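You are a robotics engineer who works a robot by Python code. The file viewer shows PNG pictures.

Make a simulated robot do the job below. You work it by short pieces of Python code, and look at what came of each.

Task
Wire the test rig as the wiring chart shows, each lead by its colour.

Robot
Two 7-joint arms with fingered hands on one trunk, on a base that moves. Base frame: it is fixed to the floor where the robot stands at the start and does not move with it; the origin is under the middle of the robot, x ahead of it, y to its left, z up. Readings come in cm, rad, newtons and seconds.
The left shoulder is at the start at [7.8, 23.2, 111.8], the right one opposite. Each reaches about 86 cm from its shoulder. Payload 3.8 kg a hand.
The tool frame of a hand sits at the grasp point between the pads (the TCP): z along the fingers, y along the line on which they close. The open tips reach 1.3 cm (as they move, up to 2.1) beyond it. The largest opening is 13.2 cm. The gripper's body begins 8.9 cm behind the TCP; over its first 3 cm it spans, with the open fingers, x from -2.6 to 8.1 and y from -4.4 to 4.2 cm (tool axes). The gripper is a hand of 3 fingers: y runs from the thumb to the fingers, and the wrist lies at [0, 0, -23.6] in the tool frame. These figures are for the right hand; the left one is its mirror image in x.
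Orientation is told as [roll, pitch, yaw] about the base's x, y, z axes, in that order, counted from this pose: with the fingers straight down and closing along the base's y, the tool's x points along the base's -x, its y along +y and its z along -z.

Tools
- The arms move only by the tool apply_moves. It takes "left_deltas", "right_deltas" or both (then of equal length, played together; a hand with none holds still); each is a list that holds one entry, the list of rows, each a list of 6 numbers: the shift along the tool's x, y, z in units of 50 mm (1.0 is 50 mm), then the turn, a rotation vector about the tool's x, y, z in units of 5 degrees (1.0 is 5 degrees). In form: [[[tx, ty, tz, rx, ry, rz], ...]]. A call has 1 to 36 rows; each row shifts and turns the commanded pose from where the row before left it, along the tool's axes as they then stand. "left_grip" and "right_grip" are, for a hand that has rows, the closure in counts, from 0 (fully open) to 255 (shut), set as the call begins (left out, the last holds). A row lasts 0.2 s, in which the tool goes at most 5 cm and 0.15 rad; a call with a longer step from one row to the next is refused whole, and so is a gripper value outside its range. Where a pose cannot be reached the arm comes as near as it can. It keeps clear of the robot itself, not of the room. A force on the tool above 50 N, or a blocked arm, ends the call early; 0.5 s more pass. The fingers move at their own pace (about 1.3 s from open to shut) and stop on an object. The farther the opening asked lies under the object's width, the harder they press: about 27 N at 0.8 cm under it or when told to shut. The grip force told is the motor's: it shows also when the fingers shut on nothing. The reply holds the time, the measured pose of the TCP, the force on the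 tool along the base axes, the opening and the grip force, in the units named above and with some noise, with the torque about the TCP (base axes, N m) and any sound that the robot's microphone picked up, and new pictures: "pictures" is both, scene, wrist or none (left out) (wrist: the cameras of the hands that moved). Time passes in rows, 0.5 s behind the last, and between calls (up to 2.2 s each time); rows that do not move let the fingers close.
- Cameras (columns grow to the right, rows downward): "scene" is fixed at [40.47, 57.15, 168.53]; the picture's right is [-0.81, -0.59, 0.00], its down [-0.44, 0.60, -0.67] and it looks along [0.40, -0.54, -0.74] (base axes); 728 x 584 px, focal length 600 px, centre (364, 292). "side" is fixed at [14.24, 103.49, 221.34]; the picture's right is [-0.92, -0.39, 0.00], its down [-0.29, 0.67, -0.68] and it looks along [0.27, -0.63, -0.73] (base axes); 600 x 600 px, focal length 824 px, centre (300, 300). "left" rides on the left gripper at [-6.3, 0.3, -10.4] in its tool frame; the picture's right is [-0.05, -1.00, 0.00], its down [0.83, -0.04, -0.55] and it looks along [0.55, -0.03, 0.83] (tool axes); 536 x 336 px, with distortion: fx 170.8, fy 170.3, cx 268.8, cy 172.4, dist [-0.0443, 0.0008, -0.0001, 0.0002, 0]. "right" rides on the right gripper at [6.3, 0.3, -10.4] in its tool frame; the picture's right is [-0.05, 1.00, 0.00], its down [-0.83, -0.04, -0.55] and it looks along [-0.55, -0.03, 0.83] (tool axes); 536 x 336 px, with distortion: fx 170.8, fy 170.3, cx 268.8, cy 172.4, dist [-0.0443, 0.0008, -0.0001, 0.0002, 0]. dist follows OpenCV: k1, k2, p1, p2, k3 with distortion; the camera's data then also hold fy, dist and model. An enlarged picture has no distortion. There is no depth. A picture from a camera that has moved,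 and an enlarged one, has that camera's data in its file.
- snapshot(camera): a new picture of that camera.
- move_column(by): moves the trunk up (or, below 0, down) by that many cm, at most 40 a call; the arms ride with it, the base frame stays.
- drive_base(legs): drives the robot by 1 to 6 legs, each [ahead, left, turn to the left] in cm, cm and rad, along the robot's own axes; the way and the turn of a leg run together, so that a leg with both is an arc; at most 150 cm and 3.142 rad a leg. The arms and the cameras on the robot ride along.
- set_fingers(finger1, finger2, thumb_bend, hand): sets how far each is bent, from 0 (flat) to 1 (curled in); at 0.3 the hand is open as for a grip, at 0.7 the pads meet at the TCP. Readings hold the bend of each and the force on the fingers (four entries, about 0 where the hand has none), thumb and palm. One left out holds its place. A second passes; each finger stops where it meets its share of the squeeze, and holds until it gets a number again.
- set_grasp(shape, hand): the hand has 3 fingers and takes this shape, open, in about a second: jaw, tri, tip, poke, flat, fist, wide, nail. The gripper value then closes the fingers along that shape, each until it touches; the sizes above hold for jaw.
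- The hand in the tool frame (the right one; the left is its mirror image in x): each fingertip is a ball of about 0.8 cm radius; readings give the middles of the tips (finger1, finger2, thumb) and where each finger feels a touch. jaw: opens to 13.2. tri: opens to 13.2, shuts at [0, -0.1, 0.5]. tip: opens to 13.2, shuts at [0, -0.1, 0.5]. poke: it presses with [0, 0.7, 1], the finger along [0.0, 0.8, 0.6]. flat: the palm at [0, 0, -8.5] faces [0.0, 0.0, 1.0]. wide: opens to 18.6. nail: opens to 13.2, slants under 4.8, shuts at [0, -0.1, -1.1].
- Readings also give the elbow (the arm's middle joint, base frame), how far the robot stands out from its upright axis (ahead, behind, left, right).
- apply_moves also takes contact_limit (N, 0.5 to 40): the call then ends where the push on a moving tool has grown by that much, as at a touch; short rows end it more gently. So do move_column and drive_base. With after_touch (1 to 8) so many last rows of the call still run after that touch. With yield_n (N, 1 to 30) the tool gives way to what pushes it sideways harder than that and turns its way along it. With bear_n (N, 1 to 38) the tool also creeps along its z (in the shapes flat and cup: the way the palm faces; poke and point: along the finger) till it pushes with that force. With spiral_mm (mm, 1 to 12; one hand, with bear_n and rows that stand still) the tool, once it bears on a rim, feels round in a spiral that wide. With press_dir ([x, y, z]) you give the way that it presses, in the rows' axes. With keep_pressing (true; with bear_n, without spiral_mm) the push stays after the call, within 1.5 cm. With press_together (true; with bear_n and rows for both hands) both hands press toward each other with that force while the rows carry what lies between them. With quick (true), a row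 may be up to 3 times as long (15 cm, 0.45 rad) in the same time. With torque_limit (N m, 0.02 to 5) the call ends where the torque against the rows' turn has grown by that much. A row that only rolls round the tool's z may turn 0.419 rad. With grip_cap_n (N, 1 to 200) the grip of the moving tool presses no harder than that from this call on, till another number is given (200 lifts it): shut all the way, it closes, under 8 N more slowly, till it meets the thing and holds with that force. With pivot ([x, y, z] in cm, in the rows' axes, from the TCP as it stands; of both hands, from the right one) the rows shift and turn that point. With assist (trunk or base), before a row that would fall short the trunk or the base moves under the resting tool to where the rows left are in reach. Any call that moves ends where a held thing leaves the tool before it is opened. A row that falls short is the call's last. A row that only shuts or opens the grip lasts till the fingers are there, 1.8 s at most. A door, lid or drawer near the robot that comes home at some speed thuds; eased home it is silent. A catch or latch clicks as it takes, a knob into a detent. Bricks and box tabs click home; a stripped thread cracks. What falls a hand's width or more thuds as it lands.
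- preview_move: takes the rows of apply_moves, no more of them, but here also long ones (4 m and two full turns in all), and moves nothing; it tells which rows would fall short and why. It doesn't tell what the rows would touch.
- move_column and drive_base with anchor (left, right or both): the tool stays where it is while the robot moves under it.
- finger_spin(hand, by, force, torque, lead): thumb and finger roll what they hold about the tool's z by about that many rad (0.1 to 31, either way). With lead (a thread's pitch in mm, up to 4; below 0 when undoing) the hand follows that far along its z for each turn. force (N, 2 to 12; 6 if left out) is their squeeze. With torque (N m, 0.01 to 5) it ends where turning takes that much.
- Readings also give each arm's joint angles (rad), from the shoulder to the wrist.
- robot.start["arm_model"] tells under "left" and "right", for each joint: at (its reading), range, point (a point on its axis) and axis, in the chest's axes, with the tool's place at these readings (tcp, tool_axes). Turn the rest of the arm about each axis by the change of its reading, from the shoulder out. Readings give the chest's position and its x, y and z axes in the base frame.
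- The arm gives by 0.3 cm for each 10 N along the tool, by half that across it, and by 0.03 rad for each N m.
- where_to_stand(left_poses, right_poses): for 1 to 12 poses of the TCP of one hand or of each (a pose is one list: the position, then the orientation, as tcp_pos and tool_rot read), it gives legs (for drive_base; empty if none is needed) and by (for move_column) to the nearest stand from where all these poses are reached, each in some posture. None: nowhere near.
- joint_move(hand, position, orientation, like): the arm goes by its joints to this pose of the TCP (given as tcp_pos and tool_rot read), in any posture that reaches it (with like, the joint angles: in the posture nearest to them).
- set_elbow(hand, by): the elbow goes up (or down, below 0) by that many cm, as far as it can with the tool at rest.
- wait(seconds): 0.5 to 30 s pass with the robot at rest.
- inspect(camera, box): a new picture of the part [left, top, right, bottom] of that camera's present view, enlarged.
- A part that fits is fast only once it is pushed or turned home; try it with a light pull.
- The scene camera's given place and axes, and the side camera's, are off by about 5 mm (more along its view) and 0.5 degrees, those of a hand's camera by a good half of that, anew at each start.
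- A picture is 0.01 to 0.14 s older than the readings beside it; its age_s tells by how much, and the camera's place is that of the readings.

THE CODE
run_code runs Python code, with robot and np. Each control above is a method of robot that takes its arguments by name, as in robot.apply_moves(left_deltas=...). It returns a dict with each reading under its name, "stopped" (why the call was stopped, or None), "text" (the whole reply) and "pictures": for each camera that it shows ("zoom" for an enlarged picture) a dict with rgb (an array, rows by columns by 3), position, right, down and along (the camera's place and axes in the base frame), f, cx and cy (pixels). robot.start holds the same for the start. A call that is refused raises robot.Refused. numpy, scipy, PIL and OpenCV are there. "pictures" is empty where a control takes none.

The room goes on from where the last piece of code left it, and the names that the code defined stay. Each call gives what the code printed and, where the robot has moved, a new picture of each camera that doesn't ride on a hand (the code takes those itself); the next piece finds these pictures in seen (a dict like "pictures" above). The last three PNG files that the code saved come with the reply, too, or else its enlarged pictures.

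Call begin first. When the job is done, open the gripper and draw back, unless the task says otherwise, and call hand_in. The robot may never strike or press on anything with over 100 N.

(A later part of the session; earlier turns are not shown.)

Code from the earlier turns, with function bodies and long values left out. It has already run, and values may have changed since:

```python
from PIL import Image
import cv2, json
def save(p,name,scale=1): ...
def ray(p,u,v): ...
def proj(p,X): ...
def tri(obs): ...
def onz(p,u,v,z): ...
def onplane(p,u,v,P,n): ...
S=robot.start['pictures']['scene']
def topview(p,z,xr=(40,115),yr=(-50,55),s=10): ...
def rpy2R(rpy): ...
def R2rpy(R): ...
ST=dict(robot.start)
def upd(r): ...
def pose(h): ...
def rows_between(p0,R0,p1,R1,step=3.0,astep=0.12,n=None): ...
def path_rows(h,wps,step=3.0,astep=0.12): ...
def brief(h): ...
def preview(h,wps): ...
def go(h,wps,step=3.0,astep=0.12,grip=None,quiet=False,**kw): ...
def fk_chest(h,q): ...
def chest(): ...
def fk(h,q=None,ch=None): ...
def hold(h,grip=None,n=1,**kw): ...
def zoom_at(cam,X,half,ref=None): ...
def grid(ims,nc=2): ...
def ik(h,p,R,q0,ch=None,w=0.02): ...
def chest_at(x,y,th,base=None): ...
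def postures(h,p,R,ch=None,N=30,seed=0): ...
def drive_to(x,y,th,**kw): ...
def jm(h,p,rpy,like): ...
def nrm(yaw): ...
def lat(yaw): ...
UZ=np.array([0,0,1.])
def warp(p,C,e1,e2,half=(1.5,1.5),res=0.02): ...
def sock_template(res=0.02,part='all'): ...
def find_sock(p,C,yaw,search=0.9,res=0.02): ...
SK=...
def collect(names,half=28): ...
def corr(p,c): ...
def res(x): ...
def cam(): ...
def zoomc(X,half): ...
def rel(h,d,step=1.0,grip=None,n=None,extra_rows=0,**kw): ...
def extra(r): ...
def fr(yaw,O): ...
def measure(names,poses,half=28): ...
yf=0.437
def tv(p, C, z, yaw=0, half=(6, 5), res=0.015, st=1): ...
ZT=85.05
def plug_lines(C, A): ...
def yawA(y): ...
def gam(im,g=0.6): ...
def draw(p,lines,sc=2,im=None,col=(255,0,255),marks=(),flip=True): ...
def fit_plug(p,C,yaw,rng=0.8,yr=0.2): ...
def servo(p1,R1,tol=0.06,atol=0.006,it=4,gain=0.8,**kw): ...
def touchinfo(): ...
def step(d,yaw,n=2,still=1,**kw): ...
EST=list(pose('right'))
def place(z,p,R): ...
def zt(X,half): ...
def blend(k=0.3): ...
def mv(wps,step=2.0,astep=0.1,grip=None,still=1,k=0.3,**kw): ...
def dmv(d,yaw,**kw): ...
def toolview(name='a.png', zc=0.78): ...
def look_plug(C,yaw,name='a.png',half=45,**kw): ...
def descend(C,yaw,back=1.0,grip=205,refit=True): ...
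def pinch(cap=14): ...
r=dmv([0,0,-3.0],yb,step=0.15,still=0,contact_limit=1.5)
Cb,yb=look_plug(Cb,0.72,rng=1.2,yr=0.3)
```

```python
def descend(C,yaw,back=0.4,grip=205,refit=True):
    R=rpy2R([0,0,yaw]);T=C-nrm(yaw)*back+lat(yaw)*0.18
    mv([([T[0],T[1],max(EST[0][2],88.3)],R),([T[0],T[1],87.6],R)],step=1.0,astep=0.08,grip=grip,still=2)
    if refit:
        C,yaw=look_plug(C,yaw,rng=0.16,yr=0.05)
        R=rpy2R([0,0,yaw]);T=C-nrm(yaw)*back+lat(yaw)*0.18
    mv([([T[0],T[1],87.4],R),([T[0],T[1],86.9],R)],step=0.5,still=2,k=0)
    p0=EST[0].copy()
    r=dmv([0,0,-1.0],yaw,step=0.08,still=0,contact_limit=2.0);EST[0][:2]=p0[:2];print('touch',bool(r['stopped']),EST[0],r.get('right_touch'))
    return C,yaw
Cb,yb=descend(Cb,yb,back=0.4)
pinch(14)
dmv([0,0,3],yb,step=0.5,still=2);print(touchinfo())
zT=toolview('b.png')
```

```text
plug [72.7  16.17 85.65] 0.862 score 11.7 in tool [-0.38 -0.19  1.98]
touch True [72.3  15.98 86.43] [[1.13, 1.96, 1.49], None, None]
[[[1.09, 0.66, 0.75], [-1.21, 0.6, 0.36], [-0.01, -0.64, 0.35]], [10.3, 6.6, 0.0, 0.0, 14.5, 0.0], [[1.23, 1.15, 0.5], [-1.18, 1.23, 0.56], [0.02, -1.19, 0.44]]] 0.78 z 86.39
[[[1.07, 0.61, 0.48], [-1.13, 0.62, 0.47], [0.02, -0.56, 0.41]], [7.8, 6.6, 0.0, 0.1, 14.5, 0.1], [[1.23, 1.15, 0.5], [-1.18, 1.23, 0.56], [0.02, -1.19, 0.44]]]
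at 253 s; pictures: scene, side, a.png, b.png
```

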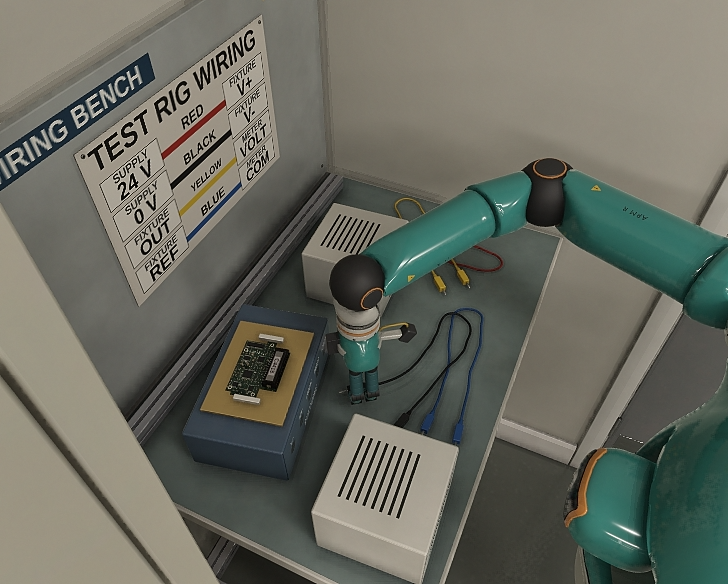

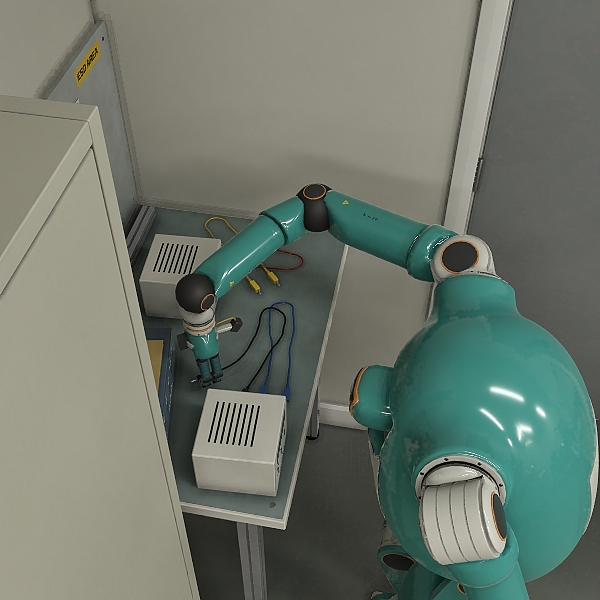

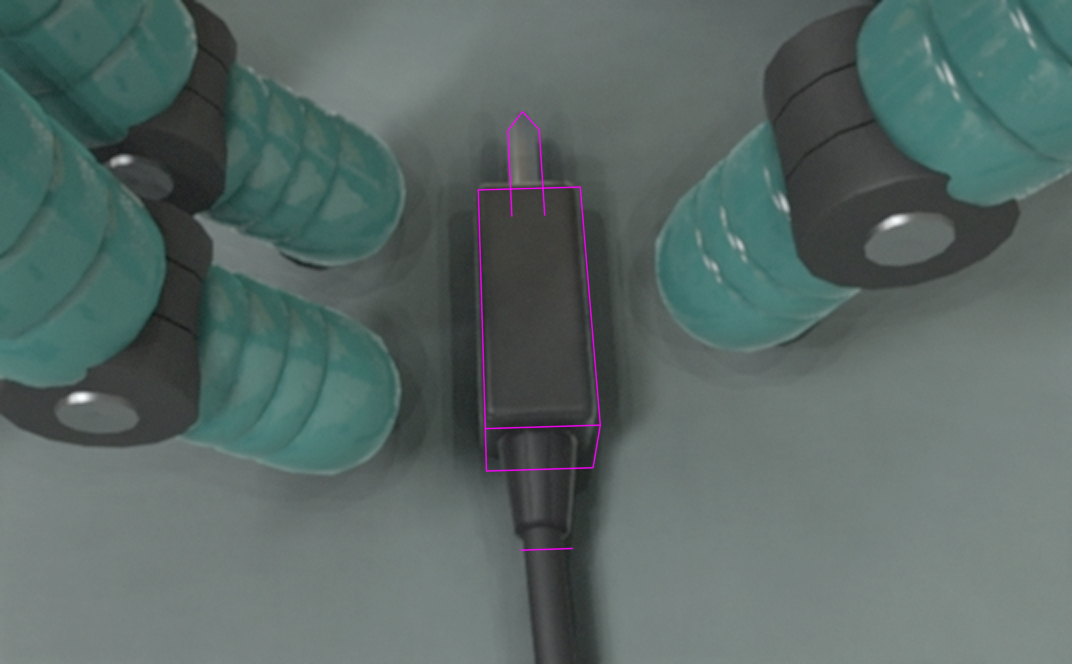

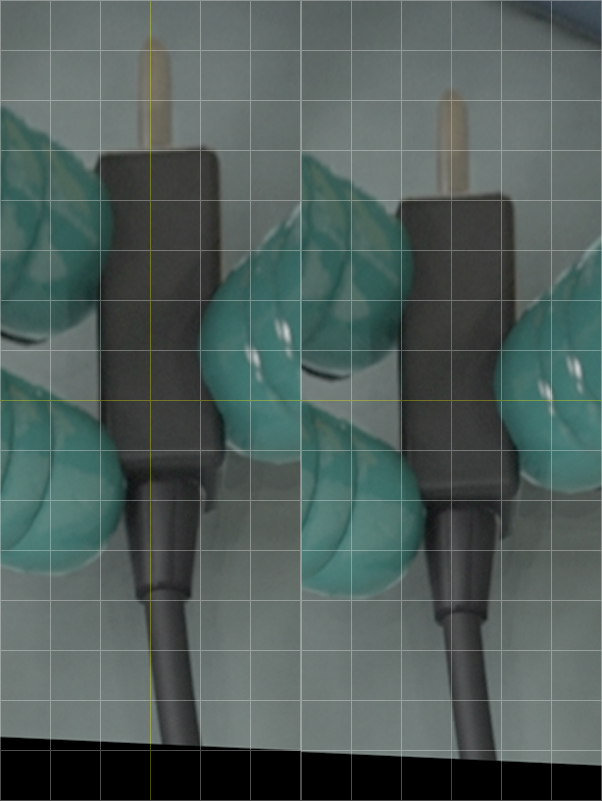

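```python
def sock_frame(name): X,y=SK[name];return np.array([X[0],X[1],ZS]),y
ZS=ZT+4.5
HOLD=dict(tip=np.array([-3.62,-0.03,0.78]),yaw=0.02)
def target(name,gap,dl=0,dz=0,pitch=0.):
    X,y=sock_frame(name);R=rpy2R([0,pitch,y-HOLD['yaw']])
    return X-nrm(y)*gap+lat(y)*dl+UZ*dz-R@HOLD['tip'],R
p1,R1=target('AUX',1.5,dl=-2);p2,_=target('AUX',0.6);p3,_=target('V+',0.6)
mv([(p1,R1),(p2,None)],step=1,astep=0.06)
r=mv([(p3,None)],step=0.4,contact_limit=3);print(r['stopped'],fr(yf,SK['V-'][0]),touchinfo())
P=place(robot.snapshot(camera='right')['pictures']['right'],*EST);save(P,'a.png',2)
zT=toolview('b.png')
save(zoom_at('scene',EST[0]+[0,2,0],45,S),'c.png')
```

```text
None pos(n,l,z)=[-4.23 -4.29  0.59] rpy=[0.001, -0.003, 0.417] F=[-0.92 -0.79  0.4 ] T=[-0.03 -0.02  0.01] gap=0.78 gf=13.8 [[[1.07, 0.65, 0.51], [-1.16, 0.56, 0.51], [0.02, -0.66, 0.36]], [7.7, 6.7, 0.0, 0.1, 14.4, 0.1], [[1.23, 1.15, 0.5], [-1.18, 1.23, 0.56], [0.02, -1.19, 0.44]]]
at 259 s; pictures: scene, side, a.png, b.png, c.png
```

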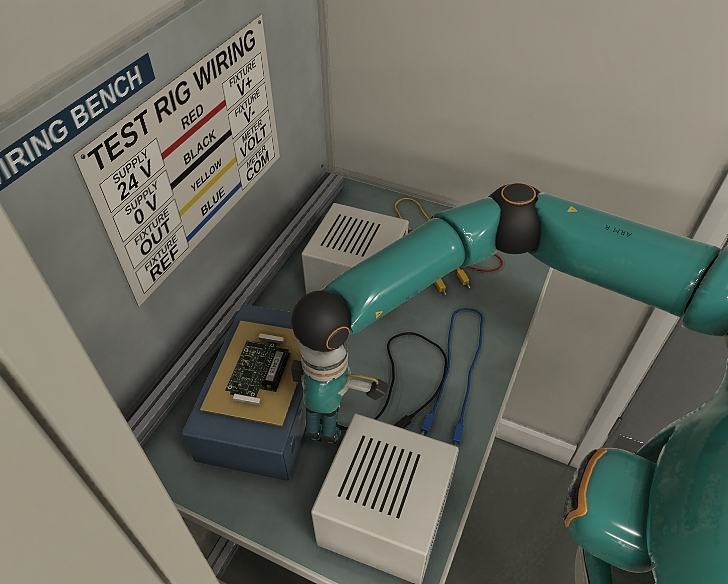

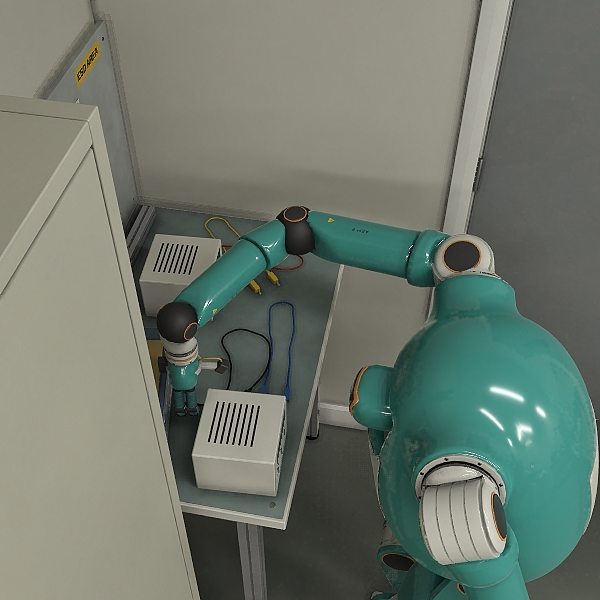

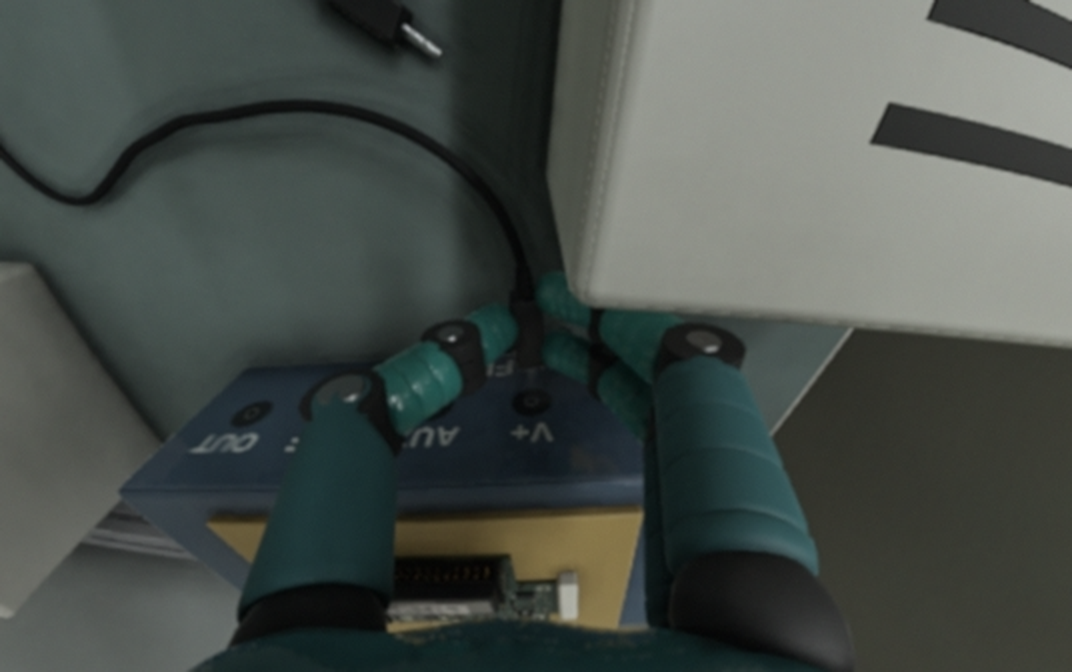

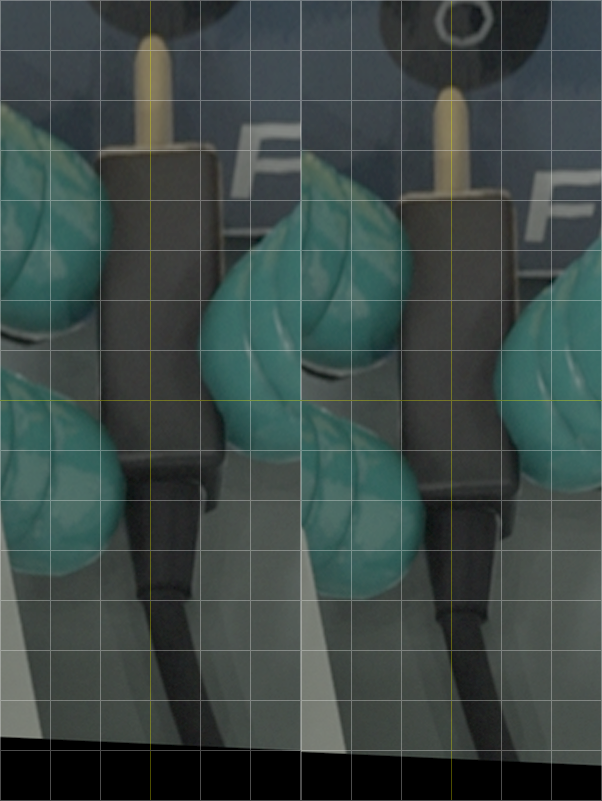

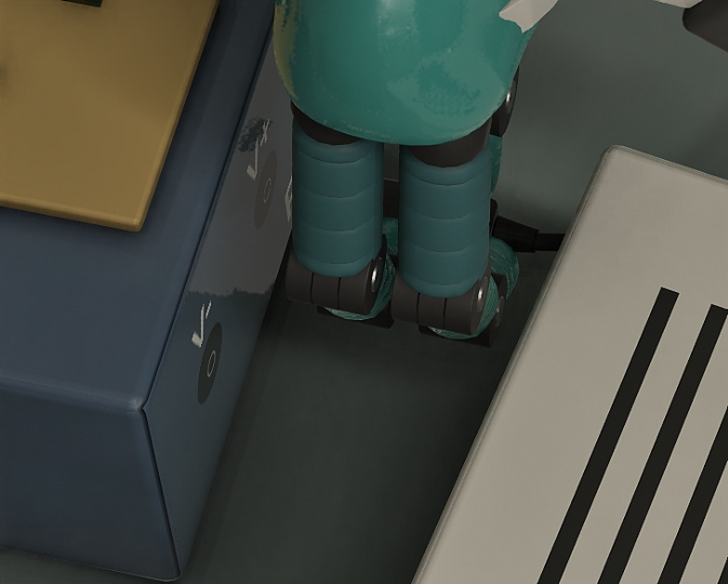

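```python
B=yawA(yf).T
for uv in [(580,302),(1070,347)]: print(B@(onz(P,uv[0]/2,uv[1]/2,96.2)-SK['V-'][0]))
p4,R4=target('V-',0.45)
r=mv([(p4,R4)],step=0.3,contact_limit=3,still=2);print(r['stopped'],fr(yf,SK['V-'][0]),touchinfo())
def aim(name,fn='a.png',show=True):
    X,y=sock_frame(name);p,R=EST;tip=p+R@HOLD['tip']
    z=zt((X+tip)/2,28)
    X2,s1,s2,X1,w=find_sock(z,X,y,search=0.5)
    Bm=yawA(y).T
    print('hole-nominal',Bm@(X2-X),'scores',round(s1,2),round(s2,2),'tip-hole (n,l,z)',Bm@(tip-X2))
    if show:
        o=z['position'];d=tip-o;tp=o+d*((X-o)@nrm(y))/(d@nrm(y))
        im=gam(warp(z,X,-lat(y),-UZ,(2,2),0.005));ov=im.copy()
        f=lambda Y:(int(round(400-200*((Y-X)@lat(y)))),int(round(400-200*(Y-X)[2])))
        cv2.drawMarker(ov,f(X2),(0,255,0),0,30);cv2.drawMarker(ov,f(tp),(255,0,255),0,20)
        Image.fromarray(ov).save(fn)
    return X2,z
X2,z=aim('V-');zT=toolview('b.png')
```

```text
[-8.08 -3.15  6.5 ]
[-6.55  6.67  6.5 ]
None pos(n,l,z)=[-3.96  0.21  0.59] rpy=[0.001, -0.003, 0.417] F=[ 0.61  0.6  -1.  ] T=[-0.03 -0.03  0.01] gap=0.78 gf=13.8 [[[1.1, 0.56, 0.49], [-1.22, 0.64, 0.46], [0.02, -0.57, 0.35]], [7.2, 6.8, 0.1, 0.0, 14.5, 0.1], [[1.23, 1.15, 0.5], [-1.18, 1.23, 0.56], [0.02, -1.19, 0.44]]]
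hole-nominal [-0.   -0.12  0.11] scores 0.64 0.89 tip-hole (n,l,z) [-0.41  0.15 -0.12]
at 264 s; pictures: scene, side, a.png, b.png
```

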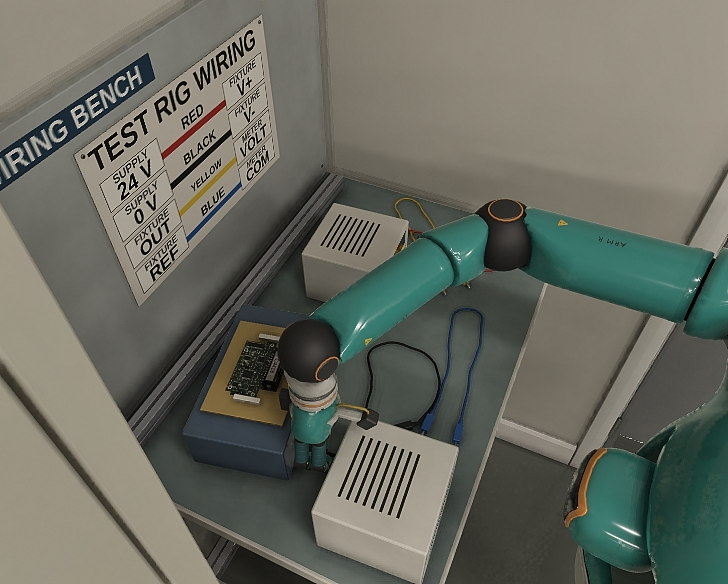

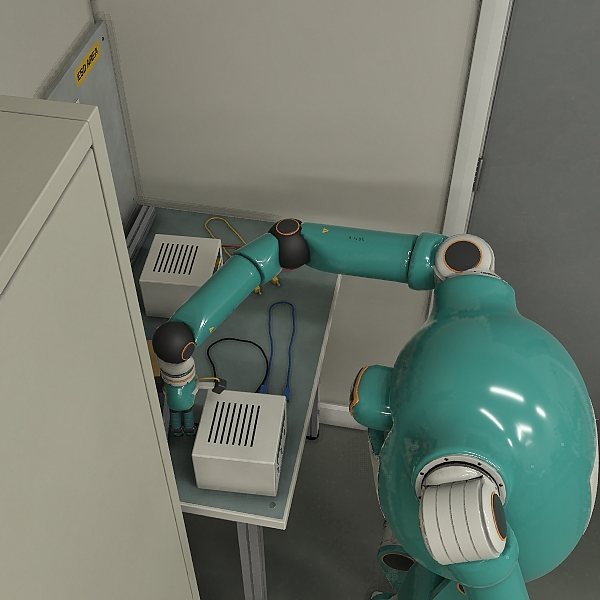

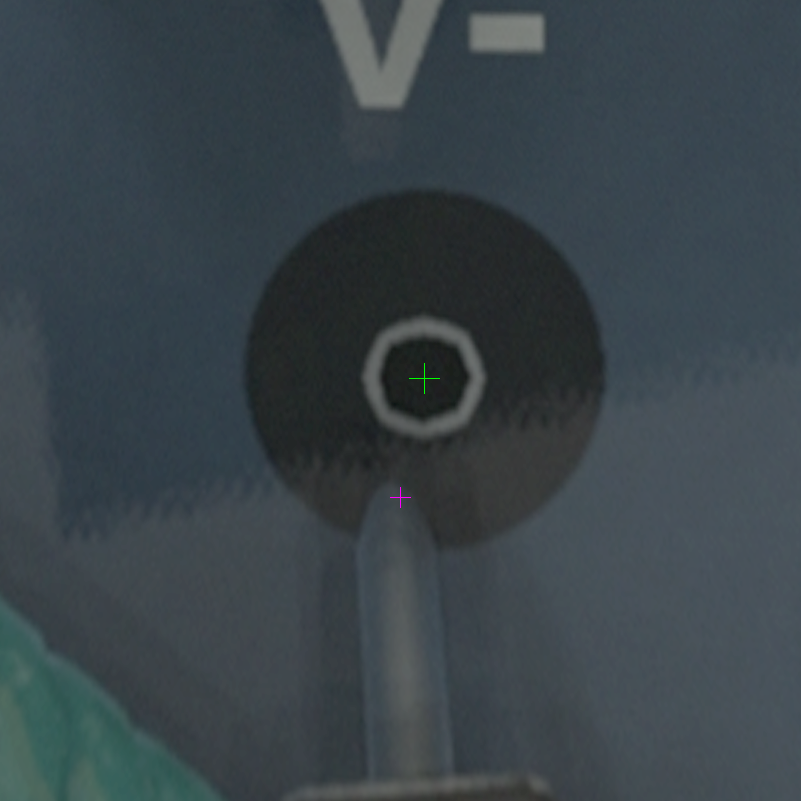

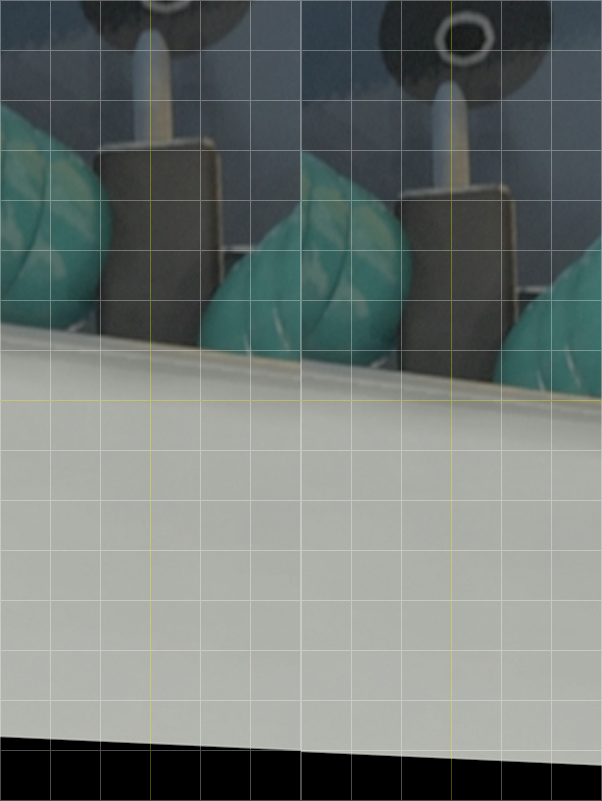

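```python
HOLD['tip']=np.array([-3.69,-0.03,0.78])
dmv([0,-0.15,0.1],yf,k=0,still=1)
p0=EST[0].copy()
r=dmv([1.0,0,0],yf,step=0.06,still=0,contact_limit=3,k=0);print(r['stopped'],fr(yf,SK['V-'][0]),touchinfo(),B@(EST[0]-p0))
X2,z=aim('V-');zT=toolview('b.png')
```

```text
stopped in row 15 (right hand): the force on the tool changed by as much as was asked; the commanded pose now lies on the row's line, as far along as the tool got pos(n,l,z)=[-3.39  0.05  0.6 ] rpy=[0.003, -0.003, 0.417] F=[-1.72  0.58  1.1 ] T=[-0.01  0.    0.  ] gap=0.77 gf=13.7 [[[0.93, 0.6, 0.54], [-1.27, 0.62, 0.47], [-0.02, -0.56, 0.31]], [8.0, 6.5, 0.0, 0.0, 14.2, 0.1], [[1.23, 1.15, 0.5], [-1.18, 1.23, 0.56], [0.02, -1.19, 0.44]]] [ 0.65  0.07 -0.12]
hole-nominal [-0.   -0.19 -0.16] scores 0.53 0.4 tip-hole (n,l,z) [0.3  0.14 0.14]
at 270 s; pictures: scene, side, a.png, b.png
```

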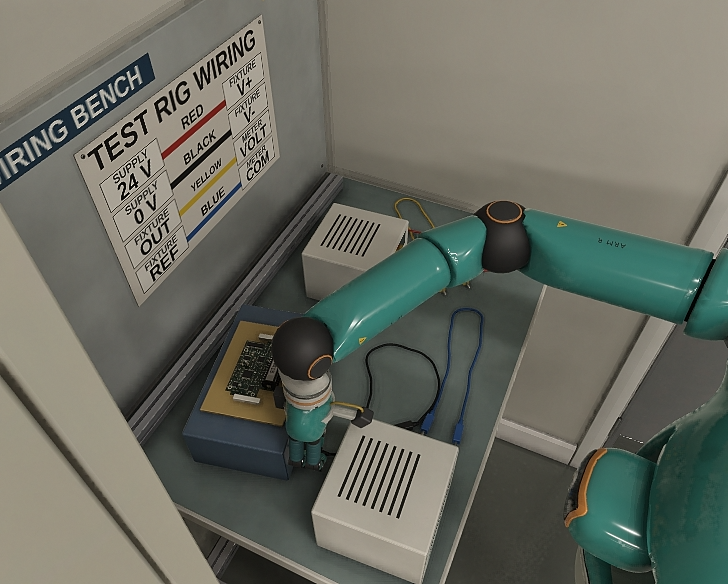

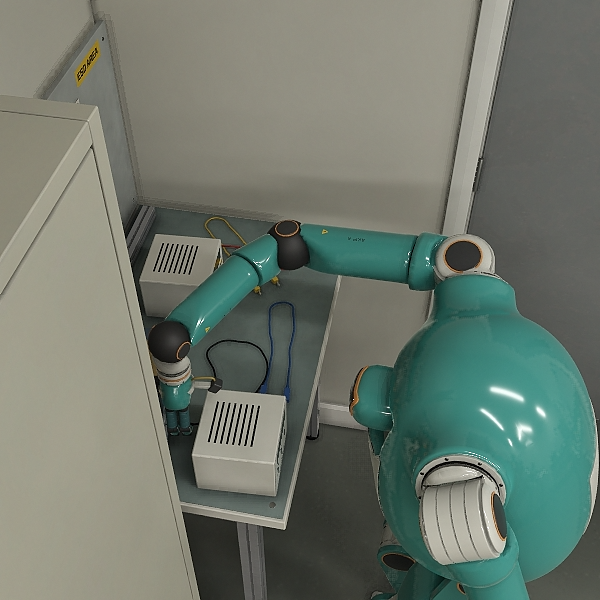

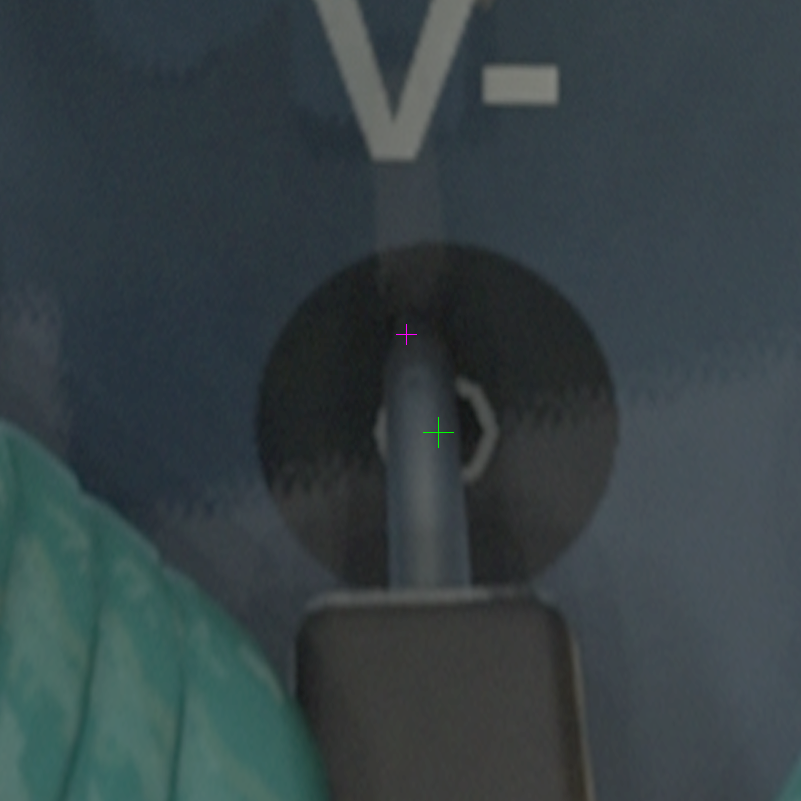

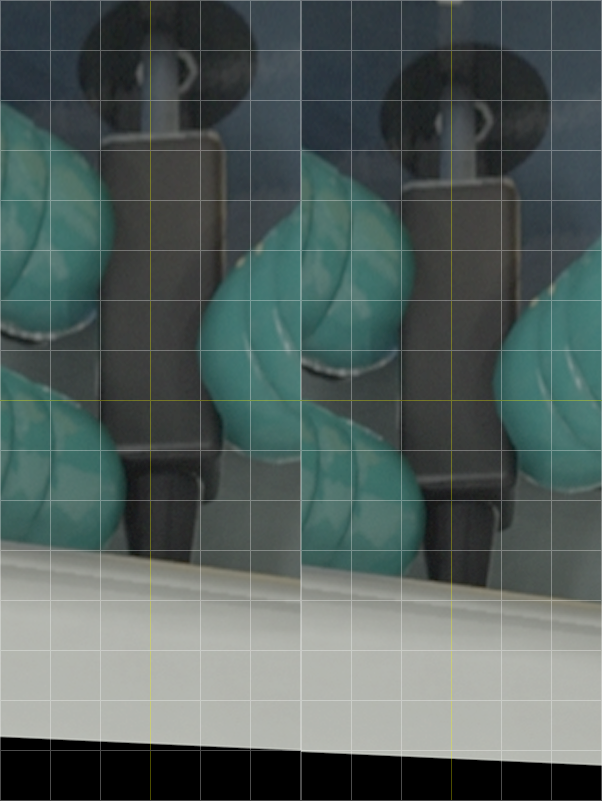

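```python
dmv([-0.3,0,0],yf,k=0,still=0,step=0.15);dmv([0,-0.13,-0.45],yf,k=0,still=1,step=0.2)
X2,z=aim('V-','c.png')
p0=EST[0].copy()
r=dmv([0.9,0,0],yf,step=0.06,still=0,contact_limit=3,k=0);print(r['stopped'],fr(yf,SK['V-'][0]),touchinfo(),B@(EST[0]-p0))
X2,z=aim('V-');zT=toolview('b.png')
```

```text
hole-nominal [ 0.   -0.11 -0.18] scores 0.65 0.82 tip-hole (n,l,z) [ 0.   -0.07 -0.29]
stopped in row 14 (right hand): the force on the tool changed by as much as was asked; the commanded pose now lies on the row's line, as far along as the tool got pos(n,l,z)=[-2.86  0.04  0.16] rpy=[0.004, -0.003, 0.419] F=[-1.49  2.24 -0.8 ] T=[0.   0.03 0.03] gap=0.68 gf=13.8 [[[1.0, 0.65, 0.5], [-1.19, 0.68, 0.51], [-0.04, -0.55, 0.44]], [6.9, 7.1, 0.1, 0.0, 12.6, 0.0], [[1.23, 1.15, 0.5], [-1.18, 1.23, 0.56], [0.02, -1.19, 0.44]]] [0.82 0.12 0.01]
hole-nominal [ 0.   -0.01  0.07] scores 0.52 0.71 tip-hole (n,l,z) [ 0.83 -0.04 -0.53]
at 276 s; pictures: scene, side, c.png, a.png, b.png
```

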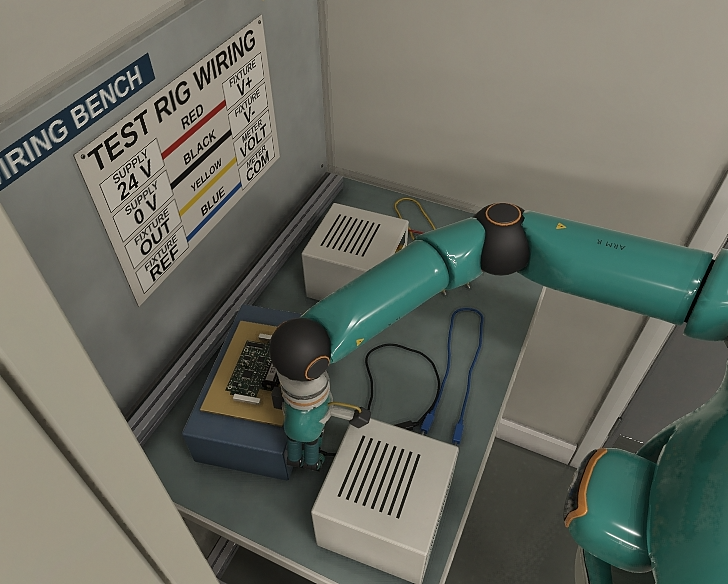

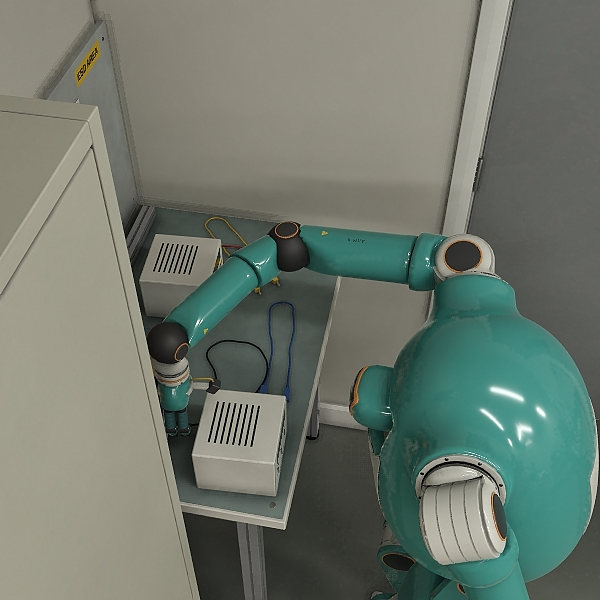

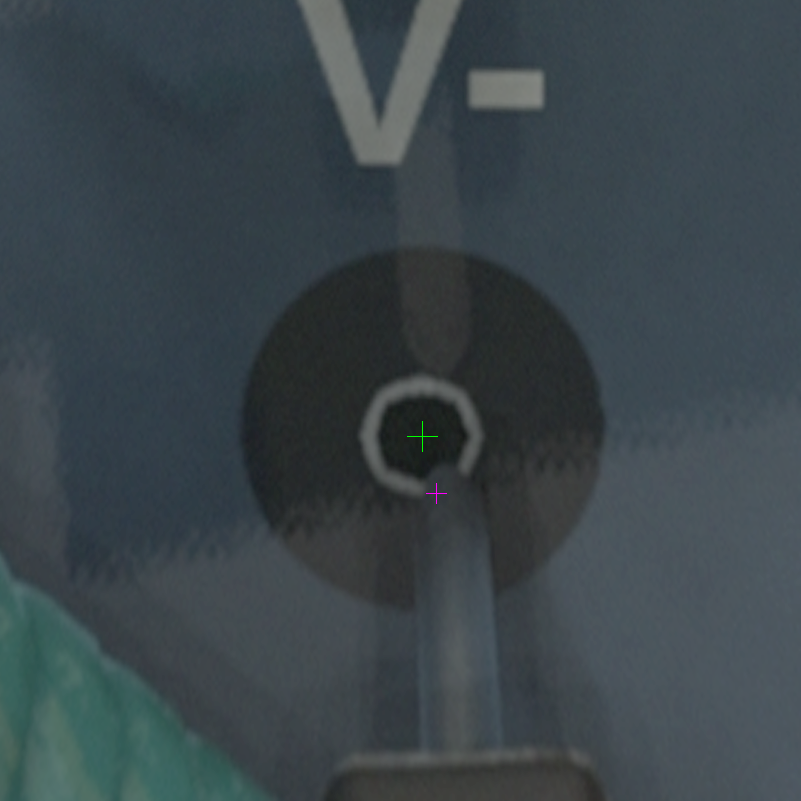

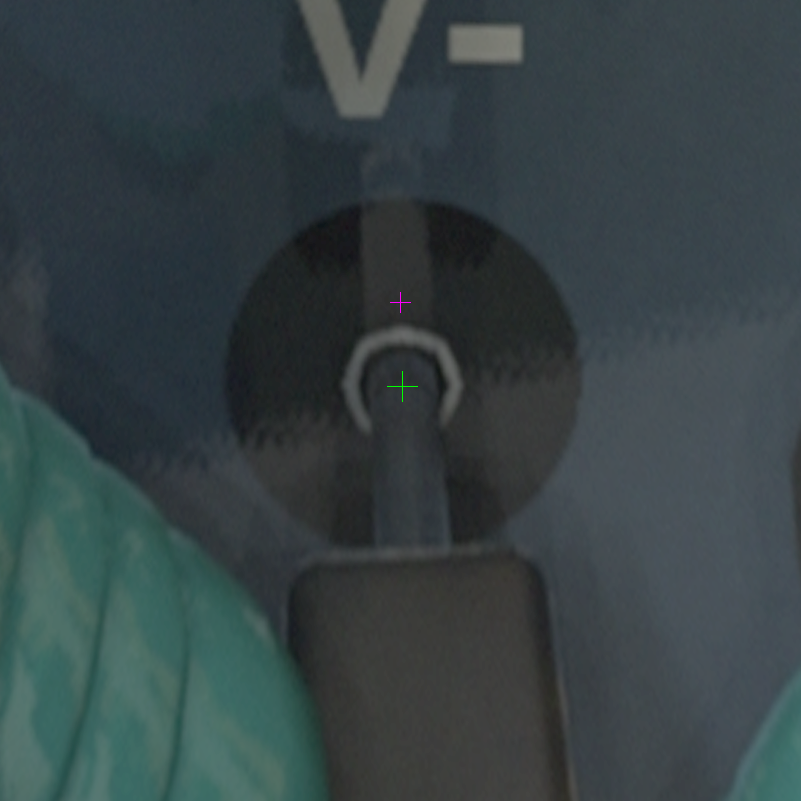

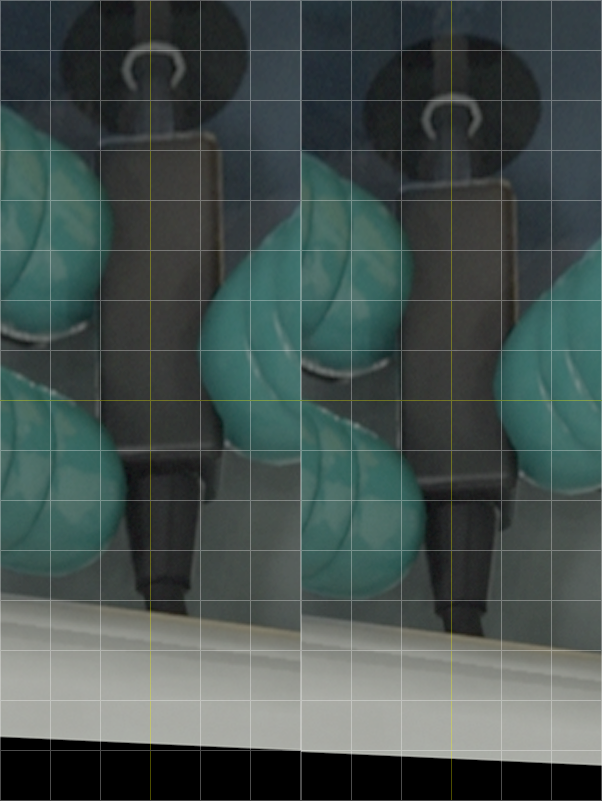

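```python
def fm(yaw,r):
    k='right_mean force'
    return (yawA(yaw).T@np.array(r[k])) if k in r else None
for i in range(6):
    r=dmv([0.15,0.02 if i<2 else 0,0],yf,step=0.05,still=3,k=0,contact_limit=12)
    print(bool(r['stopped']),fr(yf,SK['V-'][0]),'Fm',fm(yf,r),ST['right_touch'],ST['right_finger forces'],[l for l in r['text'].split('\n') if 'sound' in l or 'click' in l])
    if r['stopped'] or np.linalg.norm(ST['right_wrist_force'])>14:break
X2,z=aim('V-');zT=toolview('b.png')
```

```text
False pos(n,l,z)=[-2.86 -0.03  0.25] rpy=[0.004, -0.001, 0.419] F=[-4.51  1.45 -0.9 ] T=[0.   0.05 0.08] gap=0.68 gf=13.7 Fm [-3.92  0.89  0.26] [[1.0, 0.64, 0.4], [-1.2, 0.63, 0.46], [0.02, -0.61, 0.36]] [7.2, 7.0, 0.0, 0.0, 12.9, 0.1] []
False pos(n,l,z)=[-2.65  0.1   0.22] rpy=[0.002, -0.003, 0.417] F=[-3.32  0.45 -0.1 ] T=[ 0.01  0.04 -0.01] gap=0.68 gf=14.4 Fm [-3.21  0.85  0.  ] [[0.98, 0.61, 0.48], [-1.19, 0.62, 0.6], [0.06, -0.59, 0.38]] [7.2, 7.1, 0.0, 0.0, 13.3, 0.0] []
False pos(n,l,z)=[-2.64  0.08  0.33] rpy=[0.002, -0.001, 0.417] F=[-3.2  -0.71  1.1 ] T=[-0.03  0.04  0.01] gap=0.67 gf=13.8 Fm [-3.66  0.47  0.08] [[0.96, 0.69, 0.46], [-1.14, 0.63, 0.49], [0.01, -0.52, 0.43]] [7.4, 6.9, 0.0, 0.1, 13.7, 0.1] []
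False pos(n,l,z)=[-2.59 -0.04  0.35] rpy=[0.003, 0.0, 0.42] F=[-4.94  0.54  1.  ] T=[-0.04  0.04  0.  ] gap=0.67 gf=13.7 Fm [-5.09  0.79 -0.18] [[0.96, 0.62, 0.48], [-1.29, 0.63, 0.54], [-0.03, -0.61, 0.38]] [7.5, 7.1, 0.0, 0.0, 13.5, 0.1] []
False pos(n,l,z)=[-2.38  0.11  0.26] rpy=[0.003, 0.002, 0.42] F=[-7.97  0.41  1.4 ] T=[0.03 0.05 0.01] gap=0.67 gf=14.1 Fm [-7.14  0.15  0.08] [[0.96, 0.61, 0.47], [-1.2, 0.59, 0.51], [-0.01, -0.61, 0.38]] [7.7, 6.8, 0.0, 0.0, 13.8, 0.0] []
False pos(n,l,z)=[-2.22  0.09  0.25] rpy=[0.002, 0.003, 0.42] F=[-8.94 -0.24  1.  ] T=[0.01 0.05 0.  ] gap=0.67 gf=14.4 Fm [-8.56  0.44  1.14] [[1.01, 0.65, 0.47], [-1.15, 0.64, 0.53], [0.09, -0.6, 0.36]] [7.6, 7.1, 0.1, 0.1, 13.7, 0.1] []
hole-nominal [-0.    0.01  0.41] scores 0.6 0.64 tip-hole (n,l,z) [ 1.72 -0.02 -0.89]
at 285 s; pictures: scene, side, a.png, b.png
```

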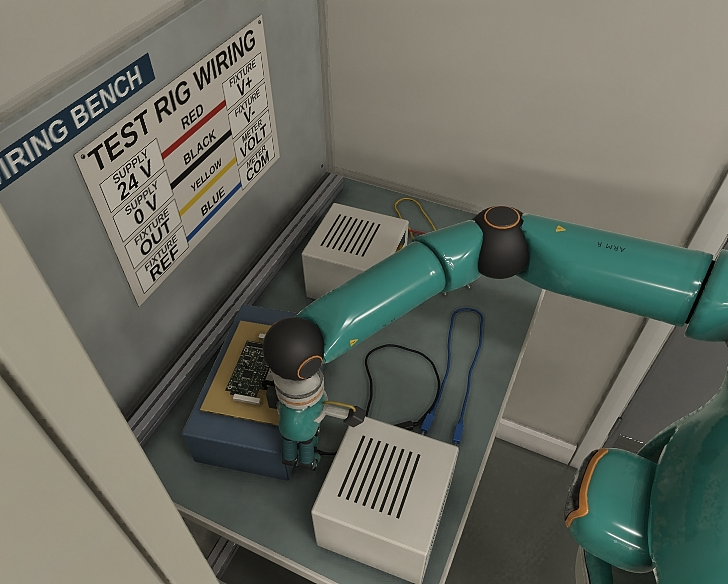

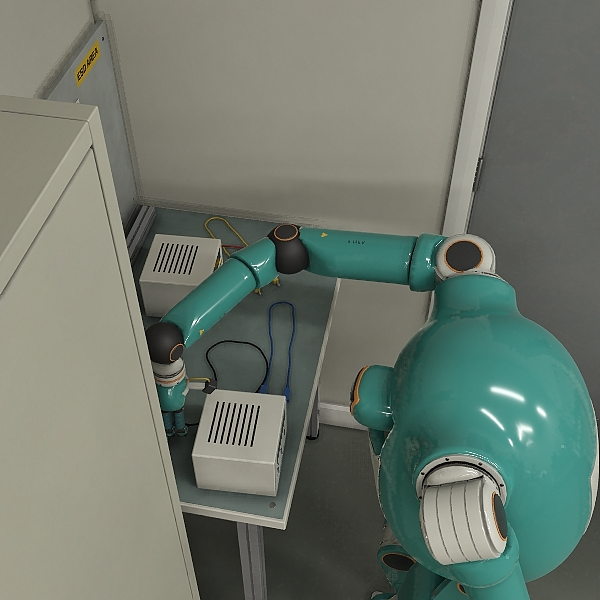

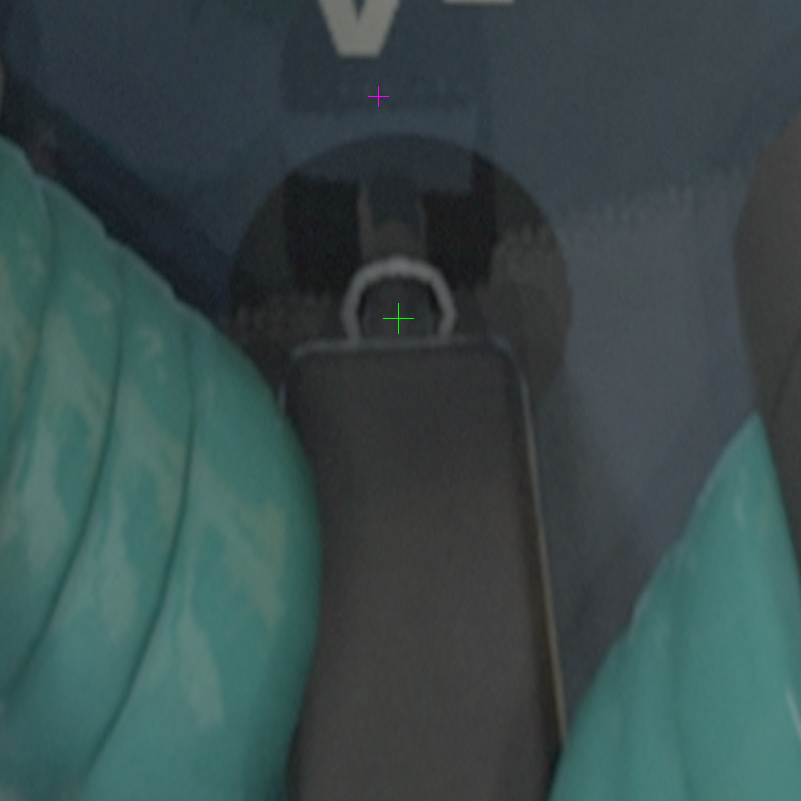

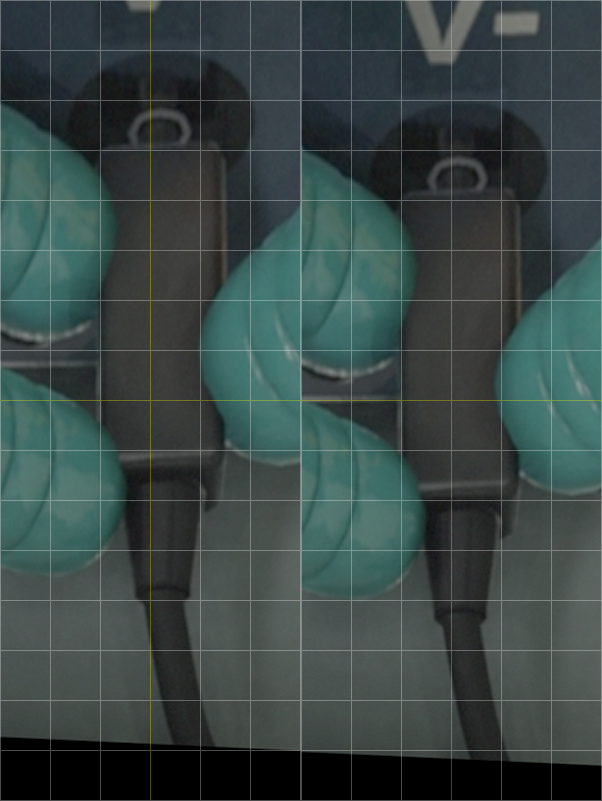

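```python
def snd(r): return [l for l in r['text'].split('\n') if not any(l.startswith(k) for k in ('left_','right_','t:','trunk','robot x','stands','chest','right joints','stopped in'))]
def push(name,n,d=0.12,fmax=16,dl=0,dz=0):
    X,y=SK[name]
    for i in range(n):
        r=dmv([d,dl,dz],y,step=0.05,still=3,k=0,contact_limit=12)
        F=fm(y,r);F=yawA(y).T@np.array(ST['right_wrist_force']) if F is None else F
        print(bool(r['stopped']),'pos',yawA(y).T@(pose('right')[0]-X),'F',F,'gap',ST['right_finger_gap'],r.get('right_touch'),ST['right_finger forces'][:2],ST['right_finger forces'][4],snd(r))
        if r['stopped'] or np.linalg.norm(F)>fmax:break
push('V-',5,fmax=14)
X2,z=aim('V-');zT=toolview('b.png')
save(zoom_at('scene',SK['V-'][0],35,S),'c.png')
```

```text
False pos [-2.35  0.07  0.23] F [-10.87   0.98   1.49] gap 0.67 [[1.17, 0.61, 0.53], [-1.27, 0.59, 0.51], [-0.02, -0.62, 0.38]] [7.5, 7.5] 13.7 []
False pos [-2.19  0.1   0.32] F [-11.92   0.73   1.36] gap 0.67 [[1.09, 0.66, 0.51], [-1.18, 0.6, 0.47], [0.04, -0.6, 0.38]] [7.4, 7.4] 13.8 []
False pos [-2.06 -0.06  0.34] F [-9.01  0.83  1.25] gap 0.67 [[1.09, 0.65, 0.51], [-1.15, 0.58, 0.47], [-0.03, -0.59, 0.44]] [7.3, 7.6] 13.5 ['heard: snap']
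False pos [-1.78  0.04  0.3 ] F [-9.69  0.59  1.63] gap 0.67 [[1.11, 0.59, 0.46], [-1.19, 0.6, 0.59], [-0.04, -0.58, 0.4]] [7.5, 8.3] 13.7 []
False pos [-1.73  0.03  0.32] F [-12.23   0.99   0.94] gap 0.67 [[1.05, 0.57, 0.45], [-1.25, 0.54, 0.47], [0.0, -0.53, 0.43]] [7.6, 9.8] 13.5 []
hole-nominal [-0.   -0.19 -0.42] scores 0.51 0.23 tip-hole (n,l,z) [ 2.33  0.19 -0.05]
at 292 s; pictures: scene, side, a.png, b.png, c.png
```

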